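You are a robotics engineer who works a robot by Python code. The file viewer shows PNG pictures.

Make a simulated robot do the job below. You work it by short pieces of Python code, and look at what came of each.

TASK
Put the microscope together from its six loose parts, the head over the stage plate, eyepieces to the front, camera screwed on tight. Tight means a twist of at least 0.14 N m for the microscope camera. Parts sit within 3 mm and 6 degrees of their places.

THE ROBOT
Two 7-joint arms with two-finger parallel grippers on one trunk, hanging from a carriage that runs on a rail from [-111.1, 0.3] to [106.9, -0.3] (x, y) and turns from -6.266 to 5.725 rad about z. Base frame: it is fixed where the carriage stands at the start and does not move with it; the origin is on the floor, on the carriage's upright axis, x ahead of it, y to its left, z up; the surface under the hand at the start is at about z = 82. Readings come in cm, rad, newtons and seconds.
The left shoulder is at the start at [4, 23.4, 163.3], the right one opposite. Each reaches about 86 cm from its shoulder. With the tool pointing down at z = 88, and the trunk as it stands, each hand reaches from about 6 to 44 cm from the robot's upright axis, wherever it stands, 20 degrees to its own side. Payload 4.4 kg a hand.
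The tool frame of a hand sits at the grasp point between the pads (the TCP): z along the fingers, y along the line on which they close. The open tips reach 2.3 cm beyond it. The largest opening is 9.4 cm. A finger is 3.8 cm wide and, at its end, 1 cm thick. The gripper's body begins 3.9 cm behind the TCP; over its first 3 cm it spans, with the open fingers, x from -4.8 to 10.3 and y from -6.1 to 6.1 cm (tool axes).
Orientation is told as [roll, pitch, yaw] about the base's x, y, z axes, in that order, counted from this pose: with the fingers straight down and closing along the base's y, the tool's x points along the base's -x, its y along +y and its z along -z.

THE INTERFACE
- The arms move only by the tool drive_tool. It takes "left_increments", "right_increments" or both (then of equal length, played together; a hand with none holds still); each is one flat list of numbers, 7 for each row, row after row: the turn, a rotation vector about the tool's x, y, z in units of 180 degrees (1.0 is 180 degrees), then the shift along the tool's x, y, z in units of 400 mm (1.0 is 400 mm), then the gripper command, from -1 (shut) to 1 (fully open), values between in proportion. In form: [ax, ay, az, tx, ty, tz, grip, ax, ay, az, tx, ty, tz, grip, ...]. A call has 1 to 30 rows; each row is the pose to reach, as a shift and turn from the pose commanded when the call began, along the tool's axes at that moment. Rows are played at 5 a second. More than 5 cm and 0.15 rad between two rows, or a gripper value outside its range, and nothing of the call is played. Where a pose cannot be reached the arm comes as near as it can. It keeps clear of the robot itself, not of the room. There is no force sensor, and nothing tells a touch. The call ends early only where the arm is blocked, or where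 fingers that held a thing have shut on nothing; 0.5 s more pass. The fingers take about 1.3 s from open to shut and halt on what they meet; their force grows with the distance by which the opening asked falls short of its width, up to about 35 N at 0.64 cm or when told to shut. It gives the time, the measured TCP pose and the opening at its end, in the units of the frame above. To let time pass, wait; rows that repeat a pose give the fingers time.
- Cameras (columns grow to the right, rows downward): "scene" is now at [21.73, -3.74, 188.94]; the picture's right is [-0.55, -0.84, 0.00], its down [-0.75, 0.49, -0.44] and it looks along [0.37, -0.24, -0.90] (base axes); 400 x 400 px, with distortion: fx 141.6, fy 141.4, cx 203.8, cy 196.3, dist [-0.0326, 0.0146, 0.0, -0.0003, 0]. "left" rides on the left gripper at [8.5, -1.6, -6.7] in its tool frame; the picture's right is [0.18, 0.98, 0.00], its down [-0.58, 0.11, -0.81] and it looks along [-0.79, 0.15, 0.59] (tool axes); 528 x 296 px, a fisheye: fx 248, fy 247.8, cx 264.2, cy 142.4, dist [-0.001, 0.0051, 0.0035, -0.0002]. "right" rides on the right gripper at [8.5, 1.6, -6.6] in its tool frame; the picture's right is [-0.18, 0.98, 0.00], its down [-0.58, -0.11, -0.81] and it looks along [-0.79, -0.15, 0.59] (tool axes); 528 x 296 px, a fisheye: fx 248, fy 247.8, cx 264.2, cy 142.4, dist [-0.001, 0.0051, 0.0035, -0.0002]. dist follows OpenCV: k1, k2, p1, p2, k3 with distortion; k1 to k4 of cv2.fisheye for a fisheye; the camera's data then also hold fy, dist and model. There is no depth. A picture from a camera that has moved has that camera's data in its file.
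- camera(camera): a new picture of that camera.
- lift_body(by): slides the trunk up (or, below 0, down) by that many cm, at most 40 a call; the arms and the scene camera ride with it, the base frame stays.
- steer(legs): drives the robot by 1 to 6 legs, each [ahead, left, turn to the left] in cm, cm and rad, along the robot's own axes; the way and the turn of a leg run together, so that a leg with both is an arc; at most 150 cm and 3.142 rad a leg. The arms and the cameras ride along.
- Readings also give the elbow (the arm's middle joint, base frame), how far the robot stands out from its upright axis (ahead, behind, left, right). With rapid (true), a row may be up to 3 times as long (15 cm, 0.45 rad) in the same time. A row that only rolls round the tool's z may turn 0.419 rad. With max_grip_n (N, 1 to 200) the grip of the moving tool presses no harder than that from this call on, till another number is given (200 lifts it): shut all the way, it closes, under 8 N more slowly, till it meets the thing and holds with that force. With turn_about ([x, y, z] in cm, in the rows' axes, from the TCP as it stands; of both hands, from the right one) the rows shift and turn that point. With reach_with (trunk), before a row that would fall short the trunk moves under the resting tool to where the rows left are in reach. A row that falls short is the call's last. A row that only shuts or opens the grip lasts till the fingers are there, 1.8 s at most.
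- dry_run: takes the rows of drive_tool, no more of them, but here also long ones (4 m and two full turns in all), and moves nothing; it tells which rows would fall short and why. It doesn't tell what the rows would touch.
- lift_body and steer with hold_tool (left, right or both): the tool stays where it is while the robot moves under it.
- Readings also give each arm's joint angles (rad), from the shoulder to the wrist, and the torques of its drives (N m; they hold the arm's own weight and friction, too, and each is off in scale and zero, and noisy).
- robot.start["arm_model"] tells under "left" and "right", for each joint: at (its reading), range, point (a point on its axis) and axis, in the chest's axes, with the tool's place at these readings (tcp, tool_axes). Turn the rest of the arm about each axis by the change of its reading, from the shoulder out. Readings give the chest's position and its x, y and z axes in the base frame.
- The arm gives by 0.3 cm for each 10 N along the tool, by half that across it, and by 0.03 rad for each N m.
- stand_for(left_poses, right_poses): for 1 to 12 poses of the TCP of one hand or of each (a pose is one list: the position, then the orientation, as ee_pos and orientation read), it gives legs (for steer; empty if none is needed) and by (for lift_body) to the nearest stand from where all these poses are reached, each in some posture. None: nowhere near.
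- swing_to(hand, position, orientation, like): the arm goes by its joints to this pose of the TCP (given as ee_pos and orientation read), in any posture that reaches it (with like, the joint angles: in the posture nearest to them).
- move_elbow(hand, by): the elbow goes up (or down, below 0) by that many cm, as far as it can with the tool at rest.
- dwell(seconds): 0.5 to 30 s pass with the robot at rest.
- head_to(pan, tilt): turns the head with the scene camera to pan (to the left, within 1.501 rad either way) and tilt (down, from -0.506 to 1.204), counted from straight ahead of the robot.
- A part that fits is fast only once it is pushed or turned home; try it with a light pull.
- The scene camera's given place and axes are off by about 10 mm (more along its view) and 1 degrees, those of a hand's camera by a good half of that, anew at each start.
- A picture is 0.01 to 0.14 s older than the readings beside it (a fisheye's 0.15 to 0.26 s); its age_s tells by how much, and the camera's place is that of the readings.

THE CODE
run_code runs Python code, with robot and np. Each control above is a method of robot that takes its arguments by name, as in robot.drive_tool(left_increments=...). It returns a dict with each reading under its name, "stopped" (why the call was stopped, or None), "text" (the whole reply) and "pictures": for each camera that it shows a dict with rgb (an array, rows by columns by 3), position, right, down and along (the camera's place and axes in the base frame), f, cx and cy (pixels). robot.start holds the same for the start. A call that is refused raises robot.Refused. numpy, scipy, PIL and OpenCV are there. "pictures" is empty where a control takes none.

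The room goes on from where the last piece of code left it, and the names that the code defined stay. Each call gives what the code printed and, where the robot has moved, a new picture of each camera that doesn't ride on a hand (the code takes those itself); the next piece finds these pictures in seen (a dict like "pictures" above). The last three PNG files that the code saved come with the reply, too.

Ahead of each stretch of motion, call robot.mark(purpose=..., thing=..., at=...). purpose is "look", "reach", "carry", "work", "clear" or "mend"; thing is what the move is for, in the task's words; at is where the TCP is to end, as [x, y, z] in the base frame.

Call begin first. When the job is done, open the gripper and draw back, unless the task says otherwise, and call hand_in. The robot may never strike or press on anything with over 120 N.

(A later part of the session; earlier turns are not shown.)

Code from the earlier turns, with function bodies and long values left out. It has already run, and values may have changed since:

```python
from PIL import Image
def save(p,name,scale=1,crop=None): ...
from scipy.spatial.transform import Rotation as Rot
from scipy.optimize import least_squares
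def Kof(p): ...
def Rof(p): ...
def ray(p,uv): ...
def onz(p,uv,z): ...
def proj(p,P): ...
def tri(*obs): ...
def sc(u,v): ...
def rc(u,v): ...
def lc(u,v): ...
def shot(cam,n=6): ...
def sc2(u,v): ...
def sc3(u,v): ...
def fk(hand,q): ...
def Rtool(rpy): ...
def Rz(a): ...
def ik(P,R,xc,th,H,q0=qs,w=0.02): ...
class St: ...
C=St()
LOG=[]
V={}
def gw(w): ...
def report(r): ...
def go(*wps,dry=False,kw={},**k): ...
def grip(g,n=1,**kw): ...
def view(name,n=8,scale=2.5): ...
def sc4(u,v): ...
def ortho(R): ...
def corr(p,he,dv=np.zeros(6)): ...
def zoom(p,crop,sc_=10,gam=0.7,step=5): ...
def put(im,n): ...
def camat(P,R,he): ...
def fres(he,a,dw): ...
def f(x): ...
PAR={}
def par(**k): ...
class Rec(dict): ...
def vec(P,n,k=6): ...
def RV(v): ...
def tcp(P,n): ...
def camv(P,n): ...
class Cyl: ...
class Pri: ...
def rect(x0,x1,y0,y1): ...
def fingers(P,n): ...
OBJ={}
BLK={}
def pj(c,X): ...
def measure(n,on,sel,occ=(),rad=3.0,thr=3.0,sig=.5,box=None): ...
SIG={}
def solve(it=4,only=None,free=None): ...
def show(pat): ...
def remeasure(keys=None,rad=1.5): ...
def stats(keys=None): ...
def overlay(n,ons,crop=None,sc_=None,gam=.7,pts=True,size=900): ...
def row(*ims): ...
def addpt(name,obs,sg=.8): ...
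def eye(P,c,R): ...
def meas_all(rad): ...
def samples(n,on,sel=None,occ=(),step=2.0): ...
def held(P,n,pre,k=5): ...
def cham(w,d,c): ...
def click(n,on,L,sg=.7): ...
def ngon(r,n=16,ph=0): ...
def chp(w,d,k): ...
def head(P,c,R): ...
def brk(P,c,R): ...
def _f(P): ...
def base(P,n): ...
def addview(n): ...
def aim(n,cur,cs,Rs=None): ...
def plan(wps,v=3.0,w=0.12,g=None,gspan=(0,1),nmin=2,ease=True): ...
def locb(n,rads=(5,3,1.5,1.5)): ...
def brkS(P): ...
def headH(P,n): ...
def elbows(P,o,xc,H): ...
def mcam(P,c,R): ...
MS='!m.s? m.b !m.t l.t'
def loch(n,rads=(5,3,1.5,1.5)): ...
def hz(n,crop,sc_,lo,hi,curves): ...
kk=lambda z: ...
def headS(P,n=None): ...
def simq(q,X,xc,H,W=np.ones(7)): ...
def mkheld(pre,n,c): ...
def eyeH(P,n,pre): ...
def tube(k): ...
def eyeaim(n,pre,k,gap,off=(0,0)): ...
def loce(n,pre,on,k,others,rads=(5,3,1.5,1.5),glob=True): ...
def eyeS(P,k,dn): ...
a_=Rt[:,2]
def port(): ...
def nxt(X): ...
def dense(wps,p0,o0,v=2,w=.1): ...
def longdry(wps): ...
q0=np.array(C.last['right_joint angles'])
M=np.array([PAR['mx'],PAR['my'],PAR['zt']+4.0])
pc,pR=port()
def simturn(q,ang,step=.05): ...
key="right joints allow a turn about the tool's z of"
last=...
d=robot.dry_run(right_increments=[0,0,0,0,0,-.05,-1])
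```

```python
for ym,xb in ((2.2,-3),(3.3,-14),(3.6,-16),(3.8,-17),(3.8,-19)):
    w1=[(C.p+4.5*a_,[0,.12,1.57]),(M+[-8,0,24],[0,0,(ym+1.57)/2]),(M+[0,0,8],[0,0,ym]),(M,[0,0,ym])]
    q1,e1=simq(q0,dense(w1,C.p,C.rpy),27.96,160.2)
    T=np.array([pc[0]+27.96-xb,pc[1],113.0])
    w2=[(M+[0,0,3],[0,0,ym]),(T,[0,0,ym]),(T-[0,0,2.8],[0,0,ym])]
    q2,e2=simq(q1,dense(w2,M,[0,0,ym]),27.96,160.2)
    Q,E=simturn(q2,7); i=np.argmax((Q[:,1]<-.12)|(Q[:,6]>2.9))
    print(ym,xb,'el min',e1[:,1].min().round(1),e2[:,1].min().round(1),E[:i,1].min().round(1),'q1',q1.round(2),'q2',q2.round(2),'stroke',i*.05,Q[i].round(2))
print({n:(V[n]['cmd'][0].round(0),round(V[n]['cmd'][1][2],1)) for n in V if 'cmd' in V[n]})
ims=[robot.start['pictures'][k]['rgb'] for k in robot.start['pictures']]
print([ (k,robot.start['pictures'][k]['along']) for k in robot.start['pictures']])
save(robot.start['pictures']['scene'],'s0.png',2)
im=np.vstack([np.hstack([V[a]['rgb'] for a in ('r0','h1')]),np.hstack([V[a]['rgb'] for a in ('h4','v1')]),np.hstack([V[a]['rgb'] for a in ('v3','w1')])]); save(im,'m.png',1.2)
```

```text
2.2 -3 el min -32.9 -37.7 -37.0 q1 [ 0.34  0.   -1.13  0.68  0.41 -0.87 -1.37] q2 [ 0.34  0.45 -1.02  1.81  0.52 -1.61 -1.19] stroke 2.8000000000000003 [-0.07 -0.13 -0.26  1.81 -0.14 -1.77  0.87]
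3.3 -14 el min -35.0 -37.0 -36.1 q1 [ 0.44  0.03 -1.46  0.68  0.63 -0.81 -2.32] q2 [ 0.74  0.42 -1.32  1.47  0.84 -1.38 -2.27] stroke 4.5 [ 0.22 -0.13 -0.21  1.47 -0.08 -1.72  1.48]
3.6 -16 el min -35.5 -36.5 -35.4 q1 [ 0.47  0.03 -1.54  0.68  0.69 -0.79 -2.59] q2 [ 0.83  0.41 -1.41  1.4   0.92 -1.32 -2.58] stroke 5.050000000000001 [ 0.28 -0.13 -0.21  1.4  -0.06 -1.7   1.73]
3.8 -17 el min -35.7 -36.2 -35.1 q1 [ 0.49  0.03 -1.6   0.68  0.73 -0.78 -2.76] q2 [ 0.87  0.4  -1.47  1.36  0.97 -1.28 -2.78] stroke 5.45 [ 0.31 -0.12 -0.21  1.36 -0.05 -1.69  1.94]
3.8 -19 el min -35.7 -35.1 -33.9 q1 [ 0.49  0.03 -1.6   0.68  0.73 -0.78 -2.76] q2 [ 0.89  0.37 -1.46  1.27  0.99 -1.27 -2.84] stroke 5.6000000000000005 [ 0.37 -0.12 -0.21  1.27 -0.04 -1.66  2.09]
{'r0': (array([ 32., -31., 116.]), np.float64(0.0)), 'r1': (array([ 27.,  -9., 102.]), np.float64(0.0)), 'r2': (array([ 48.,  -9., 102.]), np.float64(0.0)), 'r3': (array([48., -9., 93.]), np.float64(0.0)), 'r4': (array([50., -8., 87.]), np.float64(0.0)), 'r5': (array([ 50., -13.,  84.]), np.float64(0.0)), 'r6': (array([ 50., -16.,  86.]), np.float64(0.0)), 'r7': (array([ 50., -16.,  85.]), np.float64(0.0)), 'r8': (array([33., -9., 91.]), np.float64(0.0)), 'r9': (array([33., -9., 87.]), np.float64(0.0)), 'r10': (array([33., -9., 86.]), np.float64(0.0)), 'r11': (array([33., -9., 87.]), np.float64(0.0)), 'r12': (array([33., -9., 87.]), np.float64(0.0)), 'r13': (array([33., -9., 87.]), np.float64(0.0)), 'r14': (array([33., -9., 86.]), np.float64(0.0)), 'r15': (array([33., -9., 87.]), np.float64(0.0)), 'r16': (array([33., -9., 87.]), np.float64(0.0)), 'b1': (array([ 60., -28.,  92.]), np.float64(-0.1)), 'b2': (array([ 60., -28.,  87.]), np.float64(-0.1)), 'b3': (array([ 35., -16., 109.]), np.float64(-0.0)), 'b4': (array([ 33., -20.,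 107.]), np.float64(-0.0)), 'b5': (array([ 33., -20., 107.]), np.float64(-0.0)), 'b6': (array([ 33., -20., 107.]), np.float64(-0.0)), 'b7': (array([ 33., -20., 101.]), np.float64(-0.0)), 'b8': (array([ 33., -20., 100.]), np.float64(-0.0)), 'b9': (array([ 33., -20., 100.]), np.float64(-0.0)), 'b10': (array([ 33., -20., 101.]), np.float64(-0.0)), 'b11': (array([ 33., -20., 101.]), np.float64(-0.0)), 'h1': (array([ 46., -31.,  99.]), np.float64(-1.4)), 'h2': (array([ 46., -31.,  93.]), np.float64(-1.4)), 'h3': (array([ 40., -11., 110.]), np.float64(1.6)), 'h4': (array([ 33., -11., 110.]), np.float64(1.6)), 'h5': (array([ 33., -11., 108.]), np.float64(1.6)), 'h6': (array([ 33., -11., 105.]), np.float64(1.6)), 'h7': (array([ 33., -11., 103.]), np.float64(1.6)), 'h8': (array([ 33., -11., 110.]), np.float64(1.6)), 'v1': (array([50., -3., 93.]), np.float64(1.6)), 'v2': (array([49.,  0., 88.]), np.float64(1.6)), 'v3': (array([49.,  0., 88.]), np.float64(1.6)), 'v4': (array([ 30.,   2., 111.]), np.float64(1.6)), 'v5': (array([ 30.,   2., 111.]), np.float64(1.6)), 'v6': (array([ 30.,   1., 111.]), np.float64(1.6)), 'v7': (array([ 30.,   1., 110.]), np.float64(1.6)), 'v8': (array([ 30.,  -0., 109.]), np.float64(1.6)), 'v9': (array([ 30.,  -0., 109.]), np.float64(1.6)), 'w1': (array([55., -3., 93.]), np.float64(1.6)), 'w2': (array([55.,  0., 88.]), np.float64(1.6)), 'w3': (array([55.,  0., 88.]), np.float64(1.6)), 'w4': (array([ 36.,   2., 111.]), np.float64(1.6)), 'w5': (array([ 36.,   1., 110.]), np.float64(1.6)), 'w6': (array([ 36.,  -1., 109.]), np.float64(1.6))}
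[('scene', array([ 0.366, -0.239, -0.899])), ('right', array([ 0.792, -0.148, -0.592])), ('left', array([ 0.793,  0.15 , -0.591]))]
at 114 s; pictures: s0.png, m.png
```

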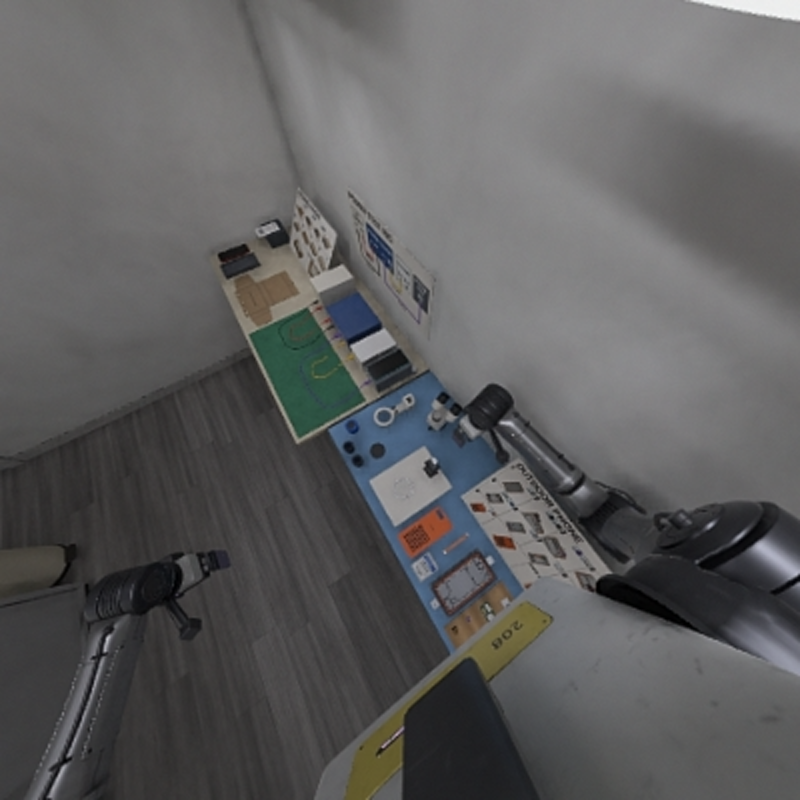

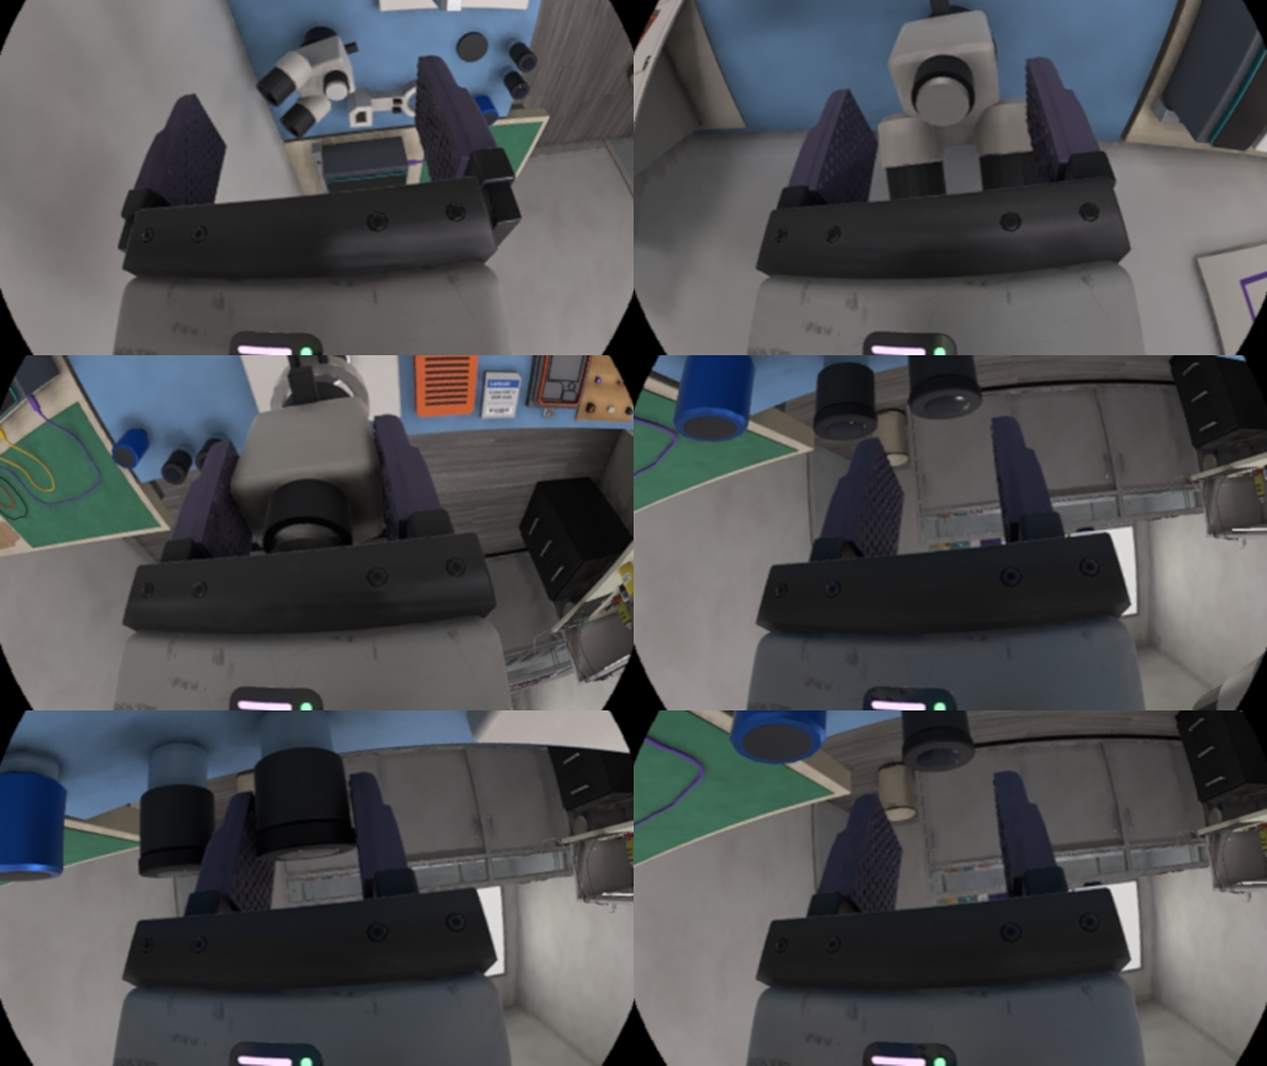

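```python
obs=[(camv(PAR,'w6'),(134,123)),(camv(PAR,'h4'),(141,146.5)),(camv(PAR,'v1'),((812/1.2-528),(451/1.2-296))),(camv(PAR,'w1'),((851/1.2-528),(795/1.2-592)))]
s_=least_squares(lambda X: np.ravel([pj(c,X[None])[0]-u for c,u in obs]),[70,10,82.]); print(s_.x,s_.fun)
ym=3.6
wpsM=[(C.p+4.6*a_,[0,.12,1.57]),([39.8,3.7,113.4],[0,.07,1.66]),([54,-1.0,106],[0,.01,2.75]),(M+[0,0,6.5],[0,0,ym])]
rows,X=plan(wpsM,v=3.2,w=.125); q1,e1=simq(q0,X,27.96,160.2); print(len(X),q1,e1[:,1].min()); print(np.c_[X,e1])
print(np.linalg.norm(np.diff(X[:,:3],axis=0),axis=1).max(),np.linalg.norm(np.diff(X[:,3:],axis=0),axis=1).max())
go(*wpsM,v=3.2,w=.125,dry=True)
```

```text
[68.418 16.165 82.321] [-4.258  2.557  0.301 -2.173  1.608 -0.343  0.648 -1.012]
22 [ 0.526  0.211 -1.559  1.124  0.633 -1.02  -2.409] -32.34892179545704
[[ 35.91    0.356 110.057   0.002   0.178   1.567  25.987 -27.801 123.349]
 [ 35.926   2.066 111.729   0.      0.138   1.568  26.003 -26.517 123.219]
 [ 37.252   3.304 112.987   0.      0.093   1.597  27.01  -25.651 123.011]
 [ 40.349   3.693 113.391   0.      0.067   1.681  29.625 -25.405 122.743]
 [ 42.372   3.531 113.189   0.      0.055   1.773  31.635 -25.821 122.695]
 [ 44.21    3.187 112.747   0.      0.044   1.88   33.602 -26.514 122.778]
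 [ 45.891   2.699 112.1     0.      0.036   1.997  35.506 -27.4   122.992]
 [ 47.442   2.107 111.282   0.      0.029   2.122  37.329 -28.391 123.329]
 [ 48.891   1.448 110.327   0.      0.023   2.253  39.055 -29.397 123.77 ]
 [ 50.265   0.761 109.268   0.      0.019   2.385  40.676 -30.338 124.289]
 [ 51.592   0.085 108.14    0.      0.015   2.518  42.187 -31.146 124.854]
 [ 52.899  -0.541 106.977   0.      0.012   2.647  43.589 -31.766 125.432]
 [ 54.213  -1.081 105.809   0.      0.01    2.769  44.891 -32.158 125.992]
 [ 55.507  -1.579 104.473   0.      0.007   2.889  46.078 -32.349 126.513]
 [ 56.757  -2.074 102.89    0.      0.005   3.009  47.142 -32.337 126.976]
 [ 57.961  -2.565 101.093   0.      0.004   3.129  48.093 -32.092 127.363]
 [ 59.118  -3.052  99.112   0.      0.002   3.249  48.934 -31.588 127.66 ]
 [ 60.226  -3.536  96.98    0.      0.001   3.369  49.664 -30.794 127.863]
 [ 61.283  -4.016  94.729   0.      0.      3.49   50.27  -29.671 127.967]
 [ 61.943  -4.326  93.216   0.      0.      3.568  50.583 -28.737 127.982]
 [ 62.191  -4.445  92.626   0.      0.      3.598  50.683 -28.33  127.976]
 [ 62.211  -4.454  92.579   0.      0.      3.6    50.69  -28.296 127.975]]
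3.147781675859494 0.13291902553183774
DRY: 22 every row is in reach
at 114 s; pictures: scene
```

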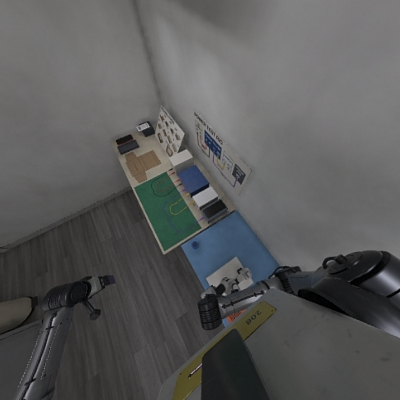

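```python
robot.mark(purpose='clear',thing='second eyepiece',at=[float(a) for a in C.p+.2*a_])
go((C.p+.2*a_,C.rpy),v=.2,g=gw(4.7),gspan=(0,.2),nmin=3,ease=False)
view('w7');
```

```text
t=115.7 stop=None cmd=[ 35.909  -0.489 109.237] [0.003 0.199 1.566] err=[0.121 0.099 0.173] rot=[-0.004 -0.     0.005] w=4.71
   fk-cmd [0.064 0.089 0.047] elbow [26.21, -28.21, 123.53] out [43.7, 9.4, 58.5, 35.2] chest [27.96, 0.01, 160.2] [27.95, -0.36, 0.002]
   q [-0.185  0.208 -1.262  1.974 -0.18  -1.911 -0.332] tau [-1.57, -3.92, -1.56, 10.59, -0.15, -0.21, -0.11]
at 116 s; pictures: scene, r.png
```

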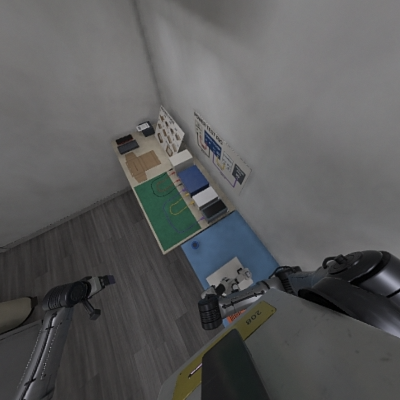

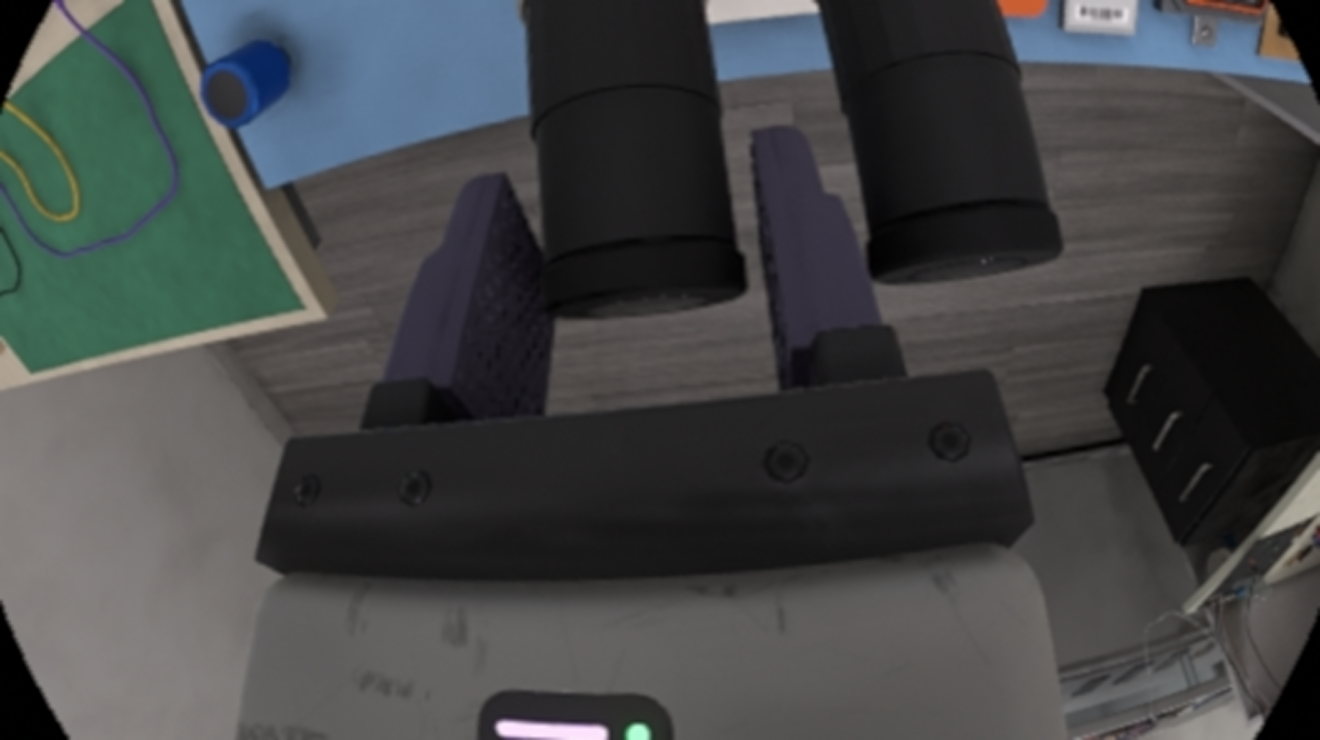

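```python
wpsM=[(C.p+4.5*a_,[0,.12,1.57]),([39.6,3.9,113.6],[0,.07,1.65]),([54,-1.0,106],[0,.01,2.75]),(M+[0,0,7.2],[0,0,ym])]
robot.mark(purpose='reach',thing='microscope camera',at=[float(a) for a in M])
go(*wpsM,v=3.0,w=.125,g=gw(6.2),gspan=(.35,.75))
view('m1'); addview('m1'); 
for rad in (8,4,3): measure('m1','mc',MS,rad=rad); solve(3,only=[('m1','mc')],free='vm1_*')
print(vec(PAR,'vm1_'),[round(SIG[f'vm1_{i}'],3) for i in range(3)])
Image.fromarray(overlay('m1',['mc'])).save('o.png')
```

```text
t=120.4 stop=None cmd=[62.211 -4.454 93.279] [0.  0.  3.6] err=[-0.051  0.034  0.071] rot=[-0.002  0.004  0.003] w=6.09
   fk-cmd [ 0.021  0.015 -0.036] elbow [50.91, -28.68, 128.32] out [45.7, 9.4, 58.5, 35.7] chest [27.97, 0.01, 160.23] [27.95, -0.36, 0.002]
   q [ 0.529  0.223 -1.553  1.154  0.635 -1.042 -2.403] tau [18.82, -2.69, 3.82, 6.49, -0.1, 0.02, -0.07]
[-0.112 -0.083 -0.178 -0.001 -0.    -0.   ] [np.float64(0.015), np.float64(0.01), np.float64(0.019)]
at 120 s; pictures: scene, r.png, o.png
```

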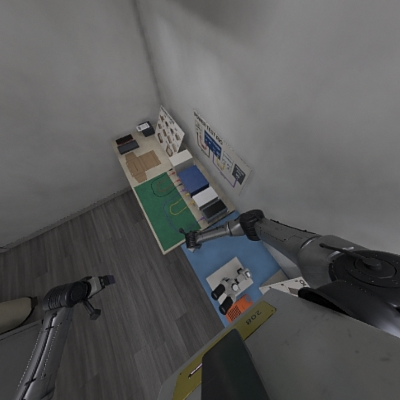

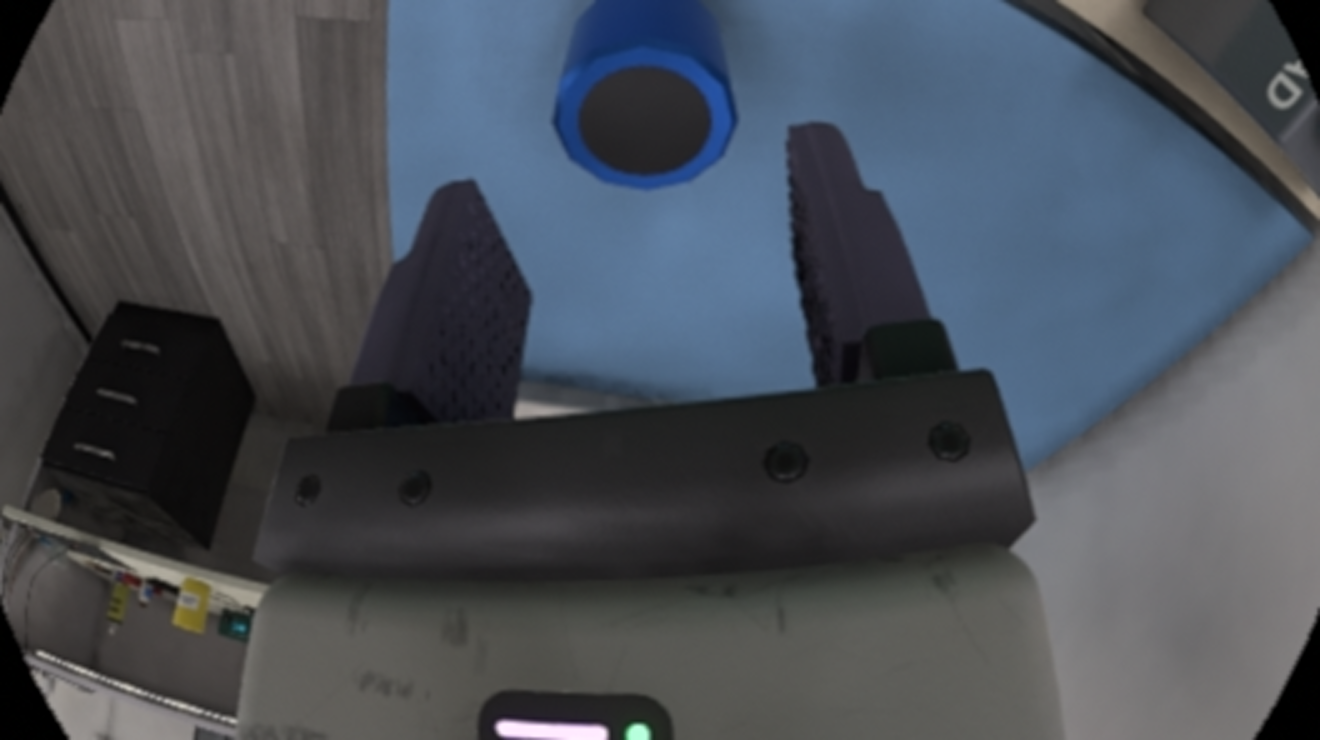

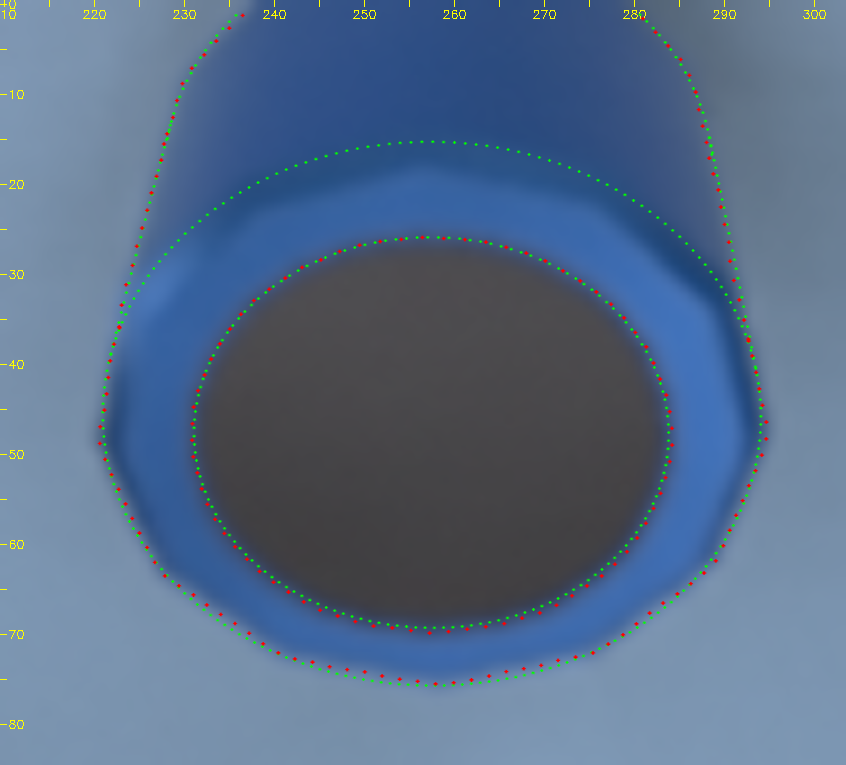

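```python
c=camv(PAR,'m1'); angs=[]
for u in [(257.2,17.8),(276,22.5),(288.5,34.5),(292.5,49),(238.5,23),(226.5,34),(223,48),(258,75.7),(275.5,72),(240.5,72)]:
    s_=least_squares(lambda X: pj(c,np.array([[X[0],X[1],PAR['zt']+5.38]]))[0]-u,M[:2]); d=s_.x-M[:2]
    a=np.degrees(np.arctan2(d[1],d[0])); angs.append(a%30); print(u,np.linalg.norm(d).round(2),a.round(1),(a%30).round(1))
print(np.degrees(ym)%30, tcp(PAR,'m1')[0]-C.p, Rot.from_matrix(tcp(PAR,'m1')[1]@Rtool(C.rpy).T).as_rotvec())
```

```text
(257.2, 17.8) 2.17 15.2 15.2
(276, 22.5) 2.16 -15.0 15.0
(288.5, 34.5) 2.15 -45.1 14.9
(292.5, 49) 2.19 -74.6 15.4
(238.5, 23) 2.14 45.7 15.7
(226.5, 34) 2.15 74.2 14.2
(223, 48) 2.15 102.7 12.7
(258, 75.7) 2.22 -164.2 15.8
(275.5, 72) 2.24 -132.3 17.7
(240.5, 72) 2.21 163.7 13.7
26.264806247096374 [-0.163 -0.049 -0.106] [-0.004  0.004  0.002]
at 120 s; pictures: none, as the robot has not moved
```

```python
solve(3,only=[k for k in BLK if k[1]=='mc'],free='vm1_* mx my mr mh0 mh mrt mrn mdt')
print({k:round(float(v),3) for k,v in PAR.items() if k.startswith('m')},vec(PAR,'vm1_'))
off=tcp(PAR,'m1')[0]-C.p; print(off)
M=np.array([PAR['mx'],PAR['my'],PAR['zt']+4.0]); ym=3.663
tgt=M-np.r_[off[:2]*.8,0]; print(tgt)
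if np.linalg.norm(off)<.3:
    robot.mark(purpose='reach',thing='microscope camera',at=[float(a) for a in tgt])
    go((tgt,[0,0,ym]),v=2.0)
    view('m2'); addview('m2')
    for rad in (8,4,3): measure('m2','mc',MS+' n.b',rad=rad); solve(3,only=[('m2','mc')],free='vm2_*')
    t,R=tcp(PAR,'m2'); print(vec(PAR,'vm2_'),'in tool',R.T@(np.array([PAR['mx'],PAR['my'],PAR['zt']])-t))
    Image.fromarray(overlay('m2',['mc'])).save('o.png')
```

```text
{'mx': 62.212, 'my': -4.451, 'mr': 2.289, 'mh0': 1.291, 'mh': 5.272, 'mrt': 1.649, 'mrn': 1.711, 'mdt': 0.149} [-0.121 -0.081 -0.192 -0.001 -0.    -0.   ]
[-0.172 -0.047 -0.121]
[62.349 -4.413 86.079]
t=122.0 stop=None cmd=[62.349 -4.413 86.079] [0.    0.    3.663] err=[0.051 0.053 0.091] rot=[0.    0.001 0.006] w=6.09
   fk-cmd [ 0.115 -0.12  -0.005] elbow [49.46, -21.44, 127.0] out [45.7, 9.4, 58.5, 29.6] chest [27.97, 0.01, 160.23] [27.95, -0.36, 0.002]
   q [ 0.482  0.03  -1.562  0.67   0.717 -0.787 -2.655] tau [17.26, -4.5, 2.02, 4.99, -0.13, 0.01, -0.07]
[-0.127 -0.061 -0.001  0.002 -0.002 -0.   ] in tool [-0.071 -0.001  4.091]
at 122 s; pictures: scene, r.png, o.png
```

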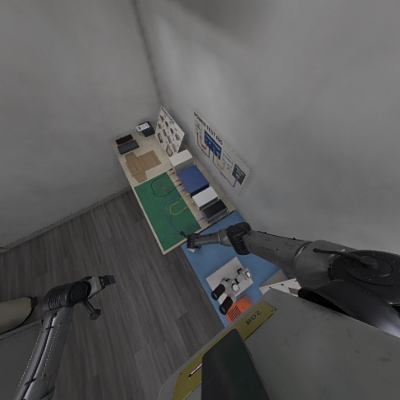

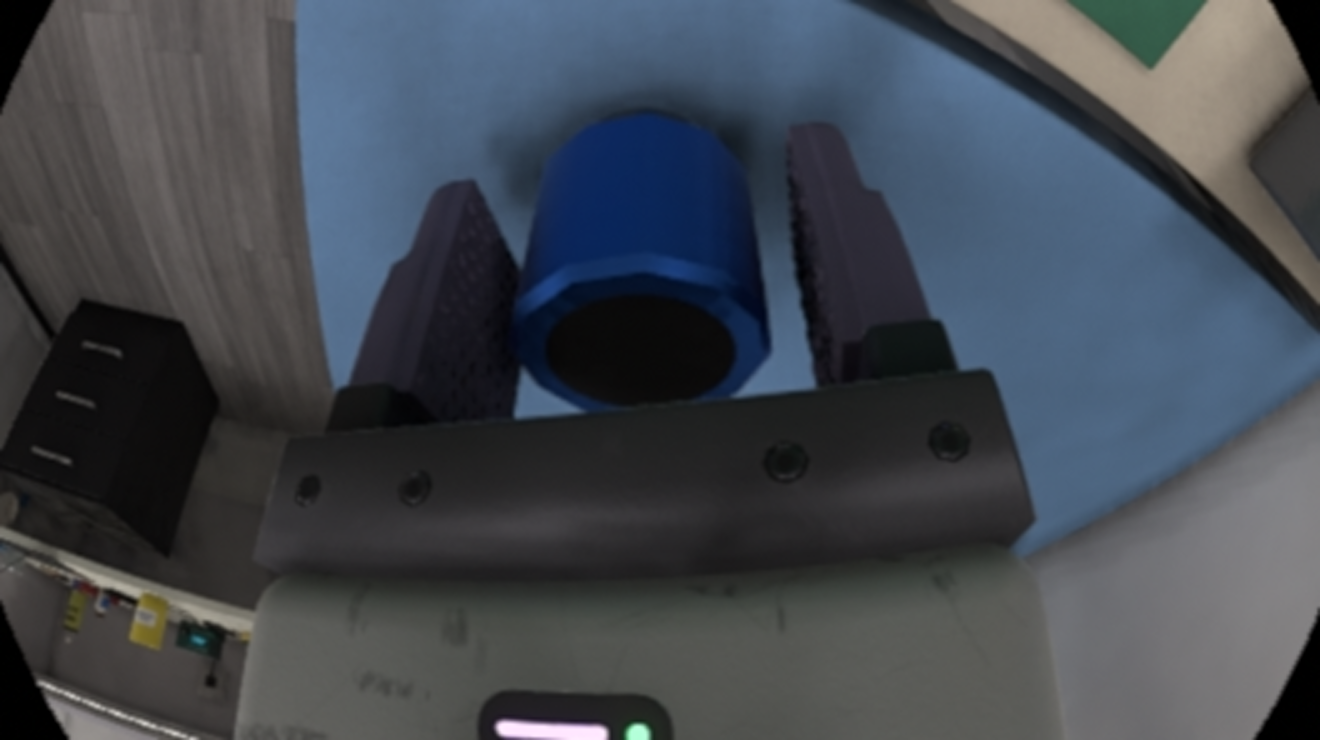

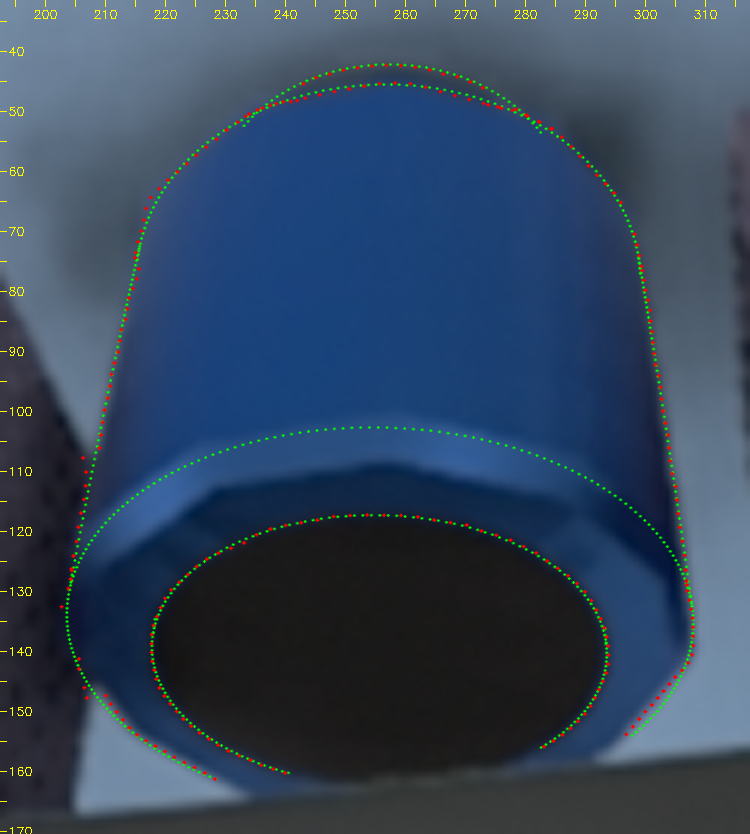

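```python
grip(-1,max_grip_n=7)
view('m3')
xb=-17.0
T=np.array([pc[0]+27.96-xb,pc[1],113.3])
wpsC=[(C.p+[.4,0,4],[0,0,ym]),(C.p+[8.5,-2.5,17],[0,0,ym]),(T,[0,0,ym])]
rows,X=plan(wpsC,v=3.0); q2,e2=simq(C.last['right_joint angles'],X,27.96,160.2); print(len(X),q2); print(np.c_[X[:,:3],e2])
go(*wpsC,v=3.0,dry=True)
```

```text
t=123.4 stop=None cmd=[62.349 -4.413 86.079] [0.    0.    3.663] err=[0.021 0.063 0.091] rot=[0.    0.001 0.006] w=4.7
   fk-cmd [ 0.132 -0.099 -0.005] elbow [49.46, -21.44, 127.0] out [45.7, 9.4, 58.5, 29.6] chest [27.96, 0.01, 160.23] [27.95, -0.36, 0.002]
   q [ 0.482  0.03  -1.562  0.67   0.716 -0.785 -2.653] tau [17.84, -3.67, 2.2, 4.82, -0.1, 0.03, -0.08]
14 [ 0.878  0.425 -1.408  1.445  0.961 -1.363 -2.63 ]
[[ 62.392  -4.413  87.135  49.659 -22.982 127.056]
 [ 62.636  -4.413  89.337  50.313 -25.323 127.459]
 [ 63.273  -4.492  92.03   51.165 -27.441 128.14 ]
 [ 64.536  -4.816  94.575  52.176 -28.997 129.002]
 [ 66.223  -5.321  97.021  53.282 -30.238 129.996]
 [ 68.102  -5.933  99.409  54.399 -31.285 131.076]
 [ 69.944  -6.577 101.78   55.453 -32.223 132.193]
 [ 71.565  -7.198 104.168  56.39  -33.121 133.311]
 [ 73.145  -7.9   106.537  57.261 -33.977 134.46 ]
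 [ 74.741  -8.693 108.878  58.08  -34.78  135.644]
 [ 76.349  -9.561 111.193  58.848 -35.522 136.855]
 [ 77.402 -10.158 112.684  59.323 -35.966 137.652]
 [ 77.808 -10.393 113.254  59.5   -36.128 137.96 ]
 [ 77.84  -10.412 113.3    59.515 -36.141 137.985]]
DRY: 14 every row is in reach
at 123 s; pictures: scene, r.png
```

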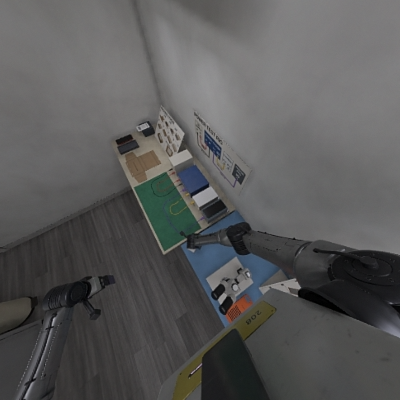

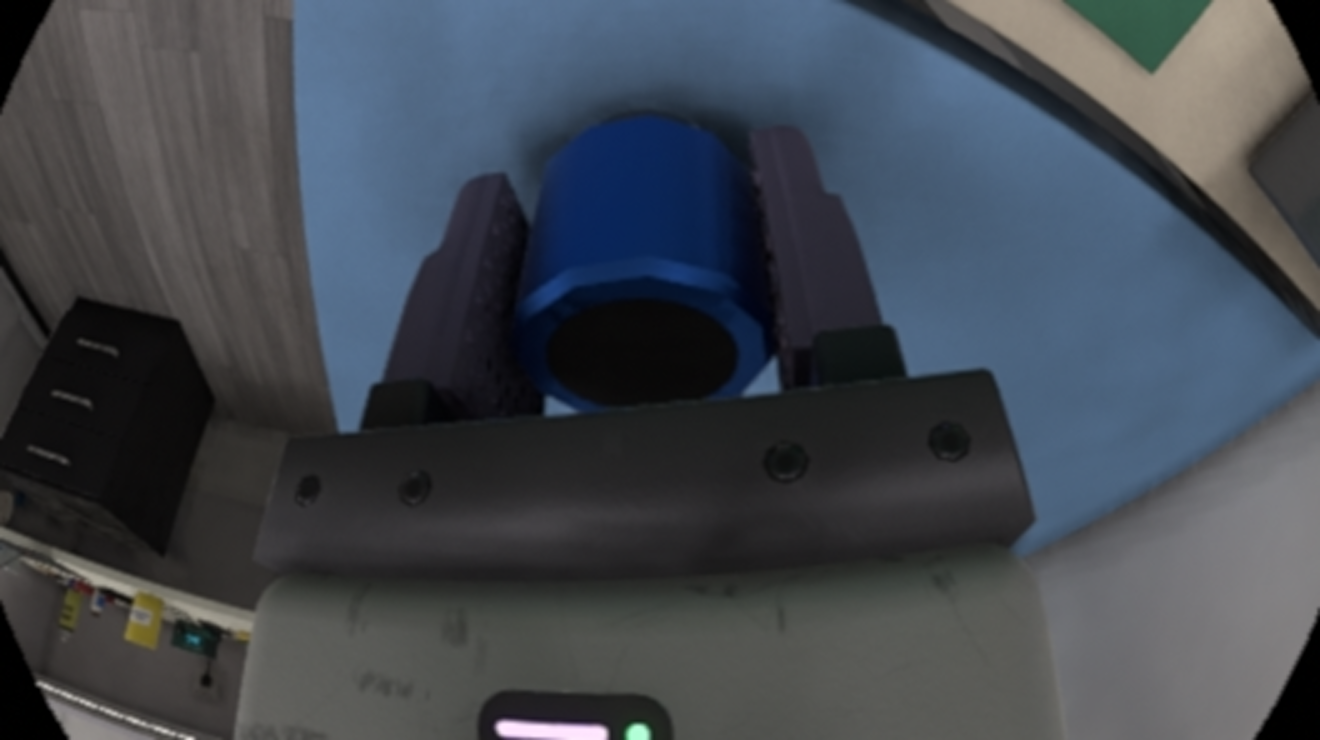

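```python
r=robot.camera(camera='right'); print(r['text'][:600], r.keys())
a=zoom(V['m2'],(170,30,350,180),4,.6,10); b=zoom(V['m3'],(170,30,350,180),4,.6,10); p=shot('right',6); c=zoom(p,(170,30,350,180),4,.6,10); d=zoom(V['w7'],(170,30,350,180),4,.6,10)
Image.fromarray(np.vstack([np.hstack([a,b]),np.hstack([d,c])])).save('o.png')
```

```text
taken dict_keys(['stopped', 'text', 'taken', 'pictures'])
at 123 s; pictures: o.png
```

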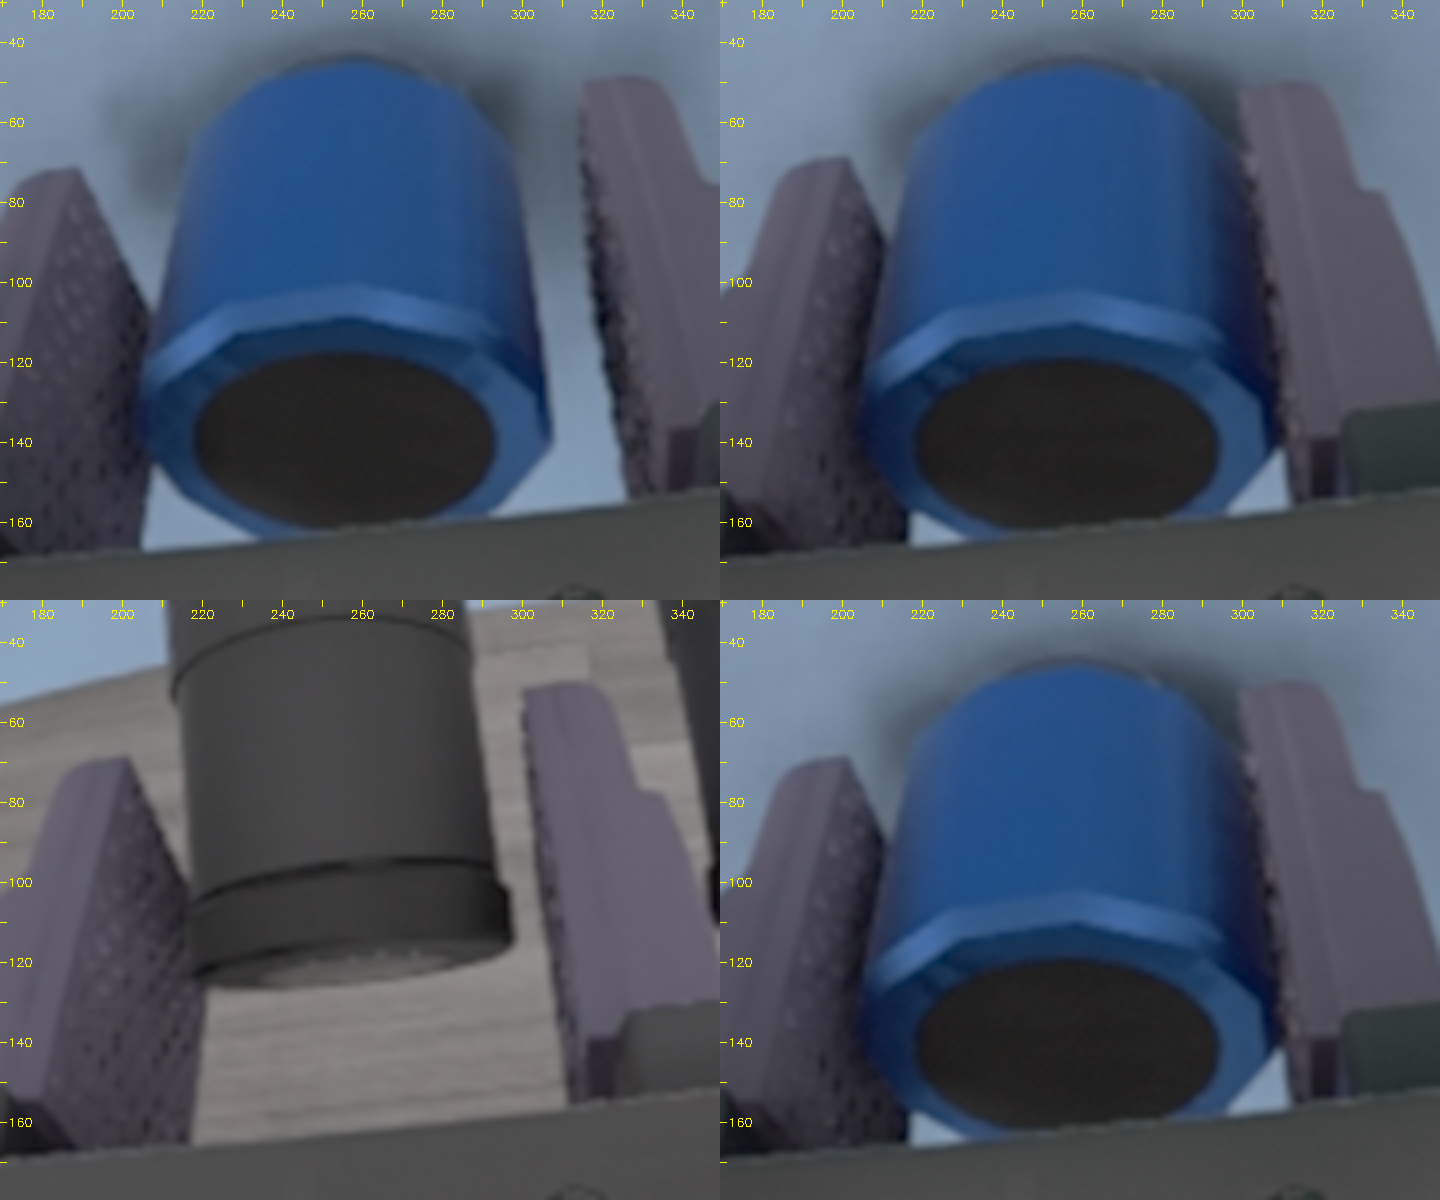

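```python
robot.mark(purpose='carry',thing='microscope camera',at=[float(pc[0]),float(pc[1]),110.4])
go(*wpsC,v=3.0,kw=dict(max_grip_n=12))
view('m4');
```

```text
t=126.4 stop=None cmd=[ 77.84  -10.412 113.3  ] [0.    0.    3.663] err=[0.05  0.222 0.23 ] rot=[0.    0.001 0.006] w=4.69
   fk-cmd [ 0.02  -0.038  0.155] elbow [59.56, -36.02, 138.2] out [61.1, 9.4, 58.5, 43.7] chest [27.97, 0.0, 160.23] [27.95, -0.36, 0.002]
   q [ 0.88   0.428 -1.408  1.449  0.963 -1.365 -2.63 ] tau [28.3, 0.24, 7.69, 5.73, 0.06, -0.05, -0.13]
at 126 s; pictures: scene, r.png
```

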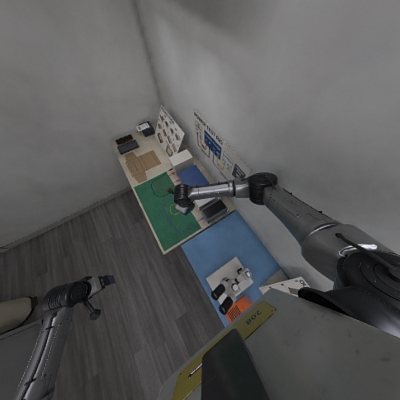

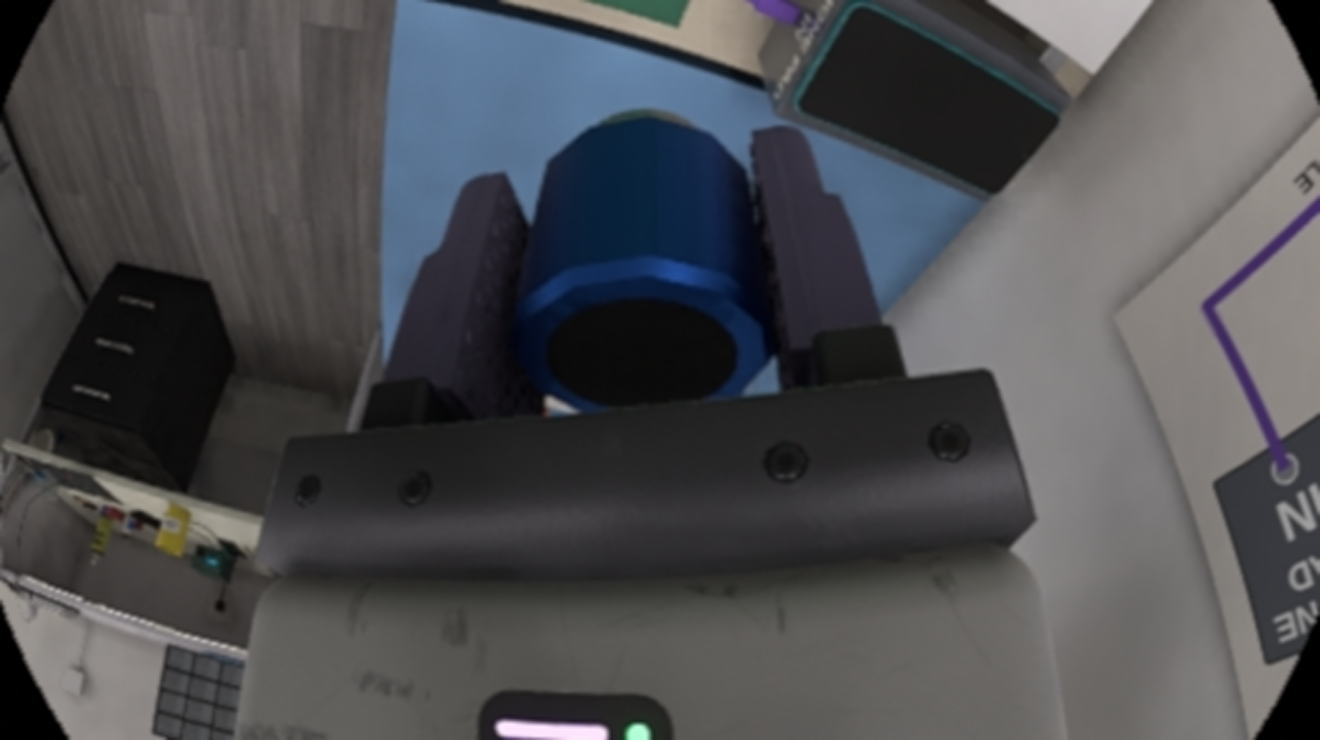

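```python
c0=np.array(C.last['chest position'])
r=robot.steer(legs=[[-45.0,0,0]])
sh=np.array(r['chest position'])-c0; print(sh, r['chest axes']); C.p=C.p+np.r_[sh[:2],0]; report(r)
view('m5'); addview('m5')
Image.fromarray(overlay('m5',['headS'],crop=(100,0,400,170),sc_=4)).save('o.png')
```

```text
[-45.89   0.09   0.11] [[1.0, 0.0042, -0.0001], [-0.0042, 1.0, 0.0], [0.0001, 0.0, 1.0]]
t=129.3 stop=None cmd=[ 31.95  -10.322 113.3  ] [0.    0.    3.663] err=[-0.02   0.122  0.19 ] rot=[-0.001  0.     0.006] w=4.69
   fk-cmd [ 0.054 -0.096  0.23 ] elbow [13.7, -35.99, 138.09] out [61.1, 9.4, 58.5, 43.6] chest [-17.92, 0.09, 160.34] [-18.08, 0.1, 0.004]
   q [ 0.88   0.428 -1.408  1.447  0.963 -1.365 -2.63 ] tau [27.8, -0.13, 7.63, 5.57, 0.01, -0.01, -0.11]
at 129 s; pictures: scene, r.png, o.png
```

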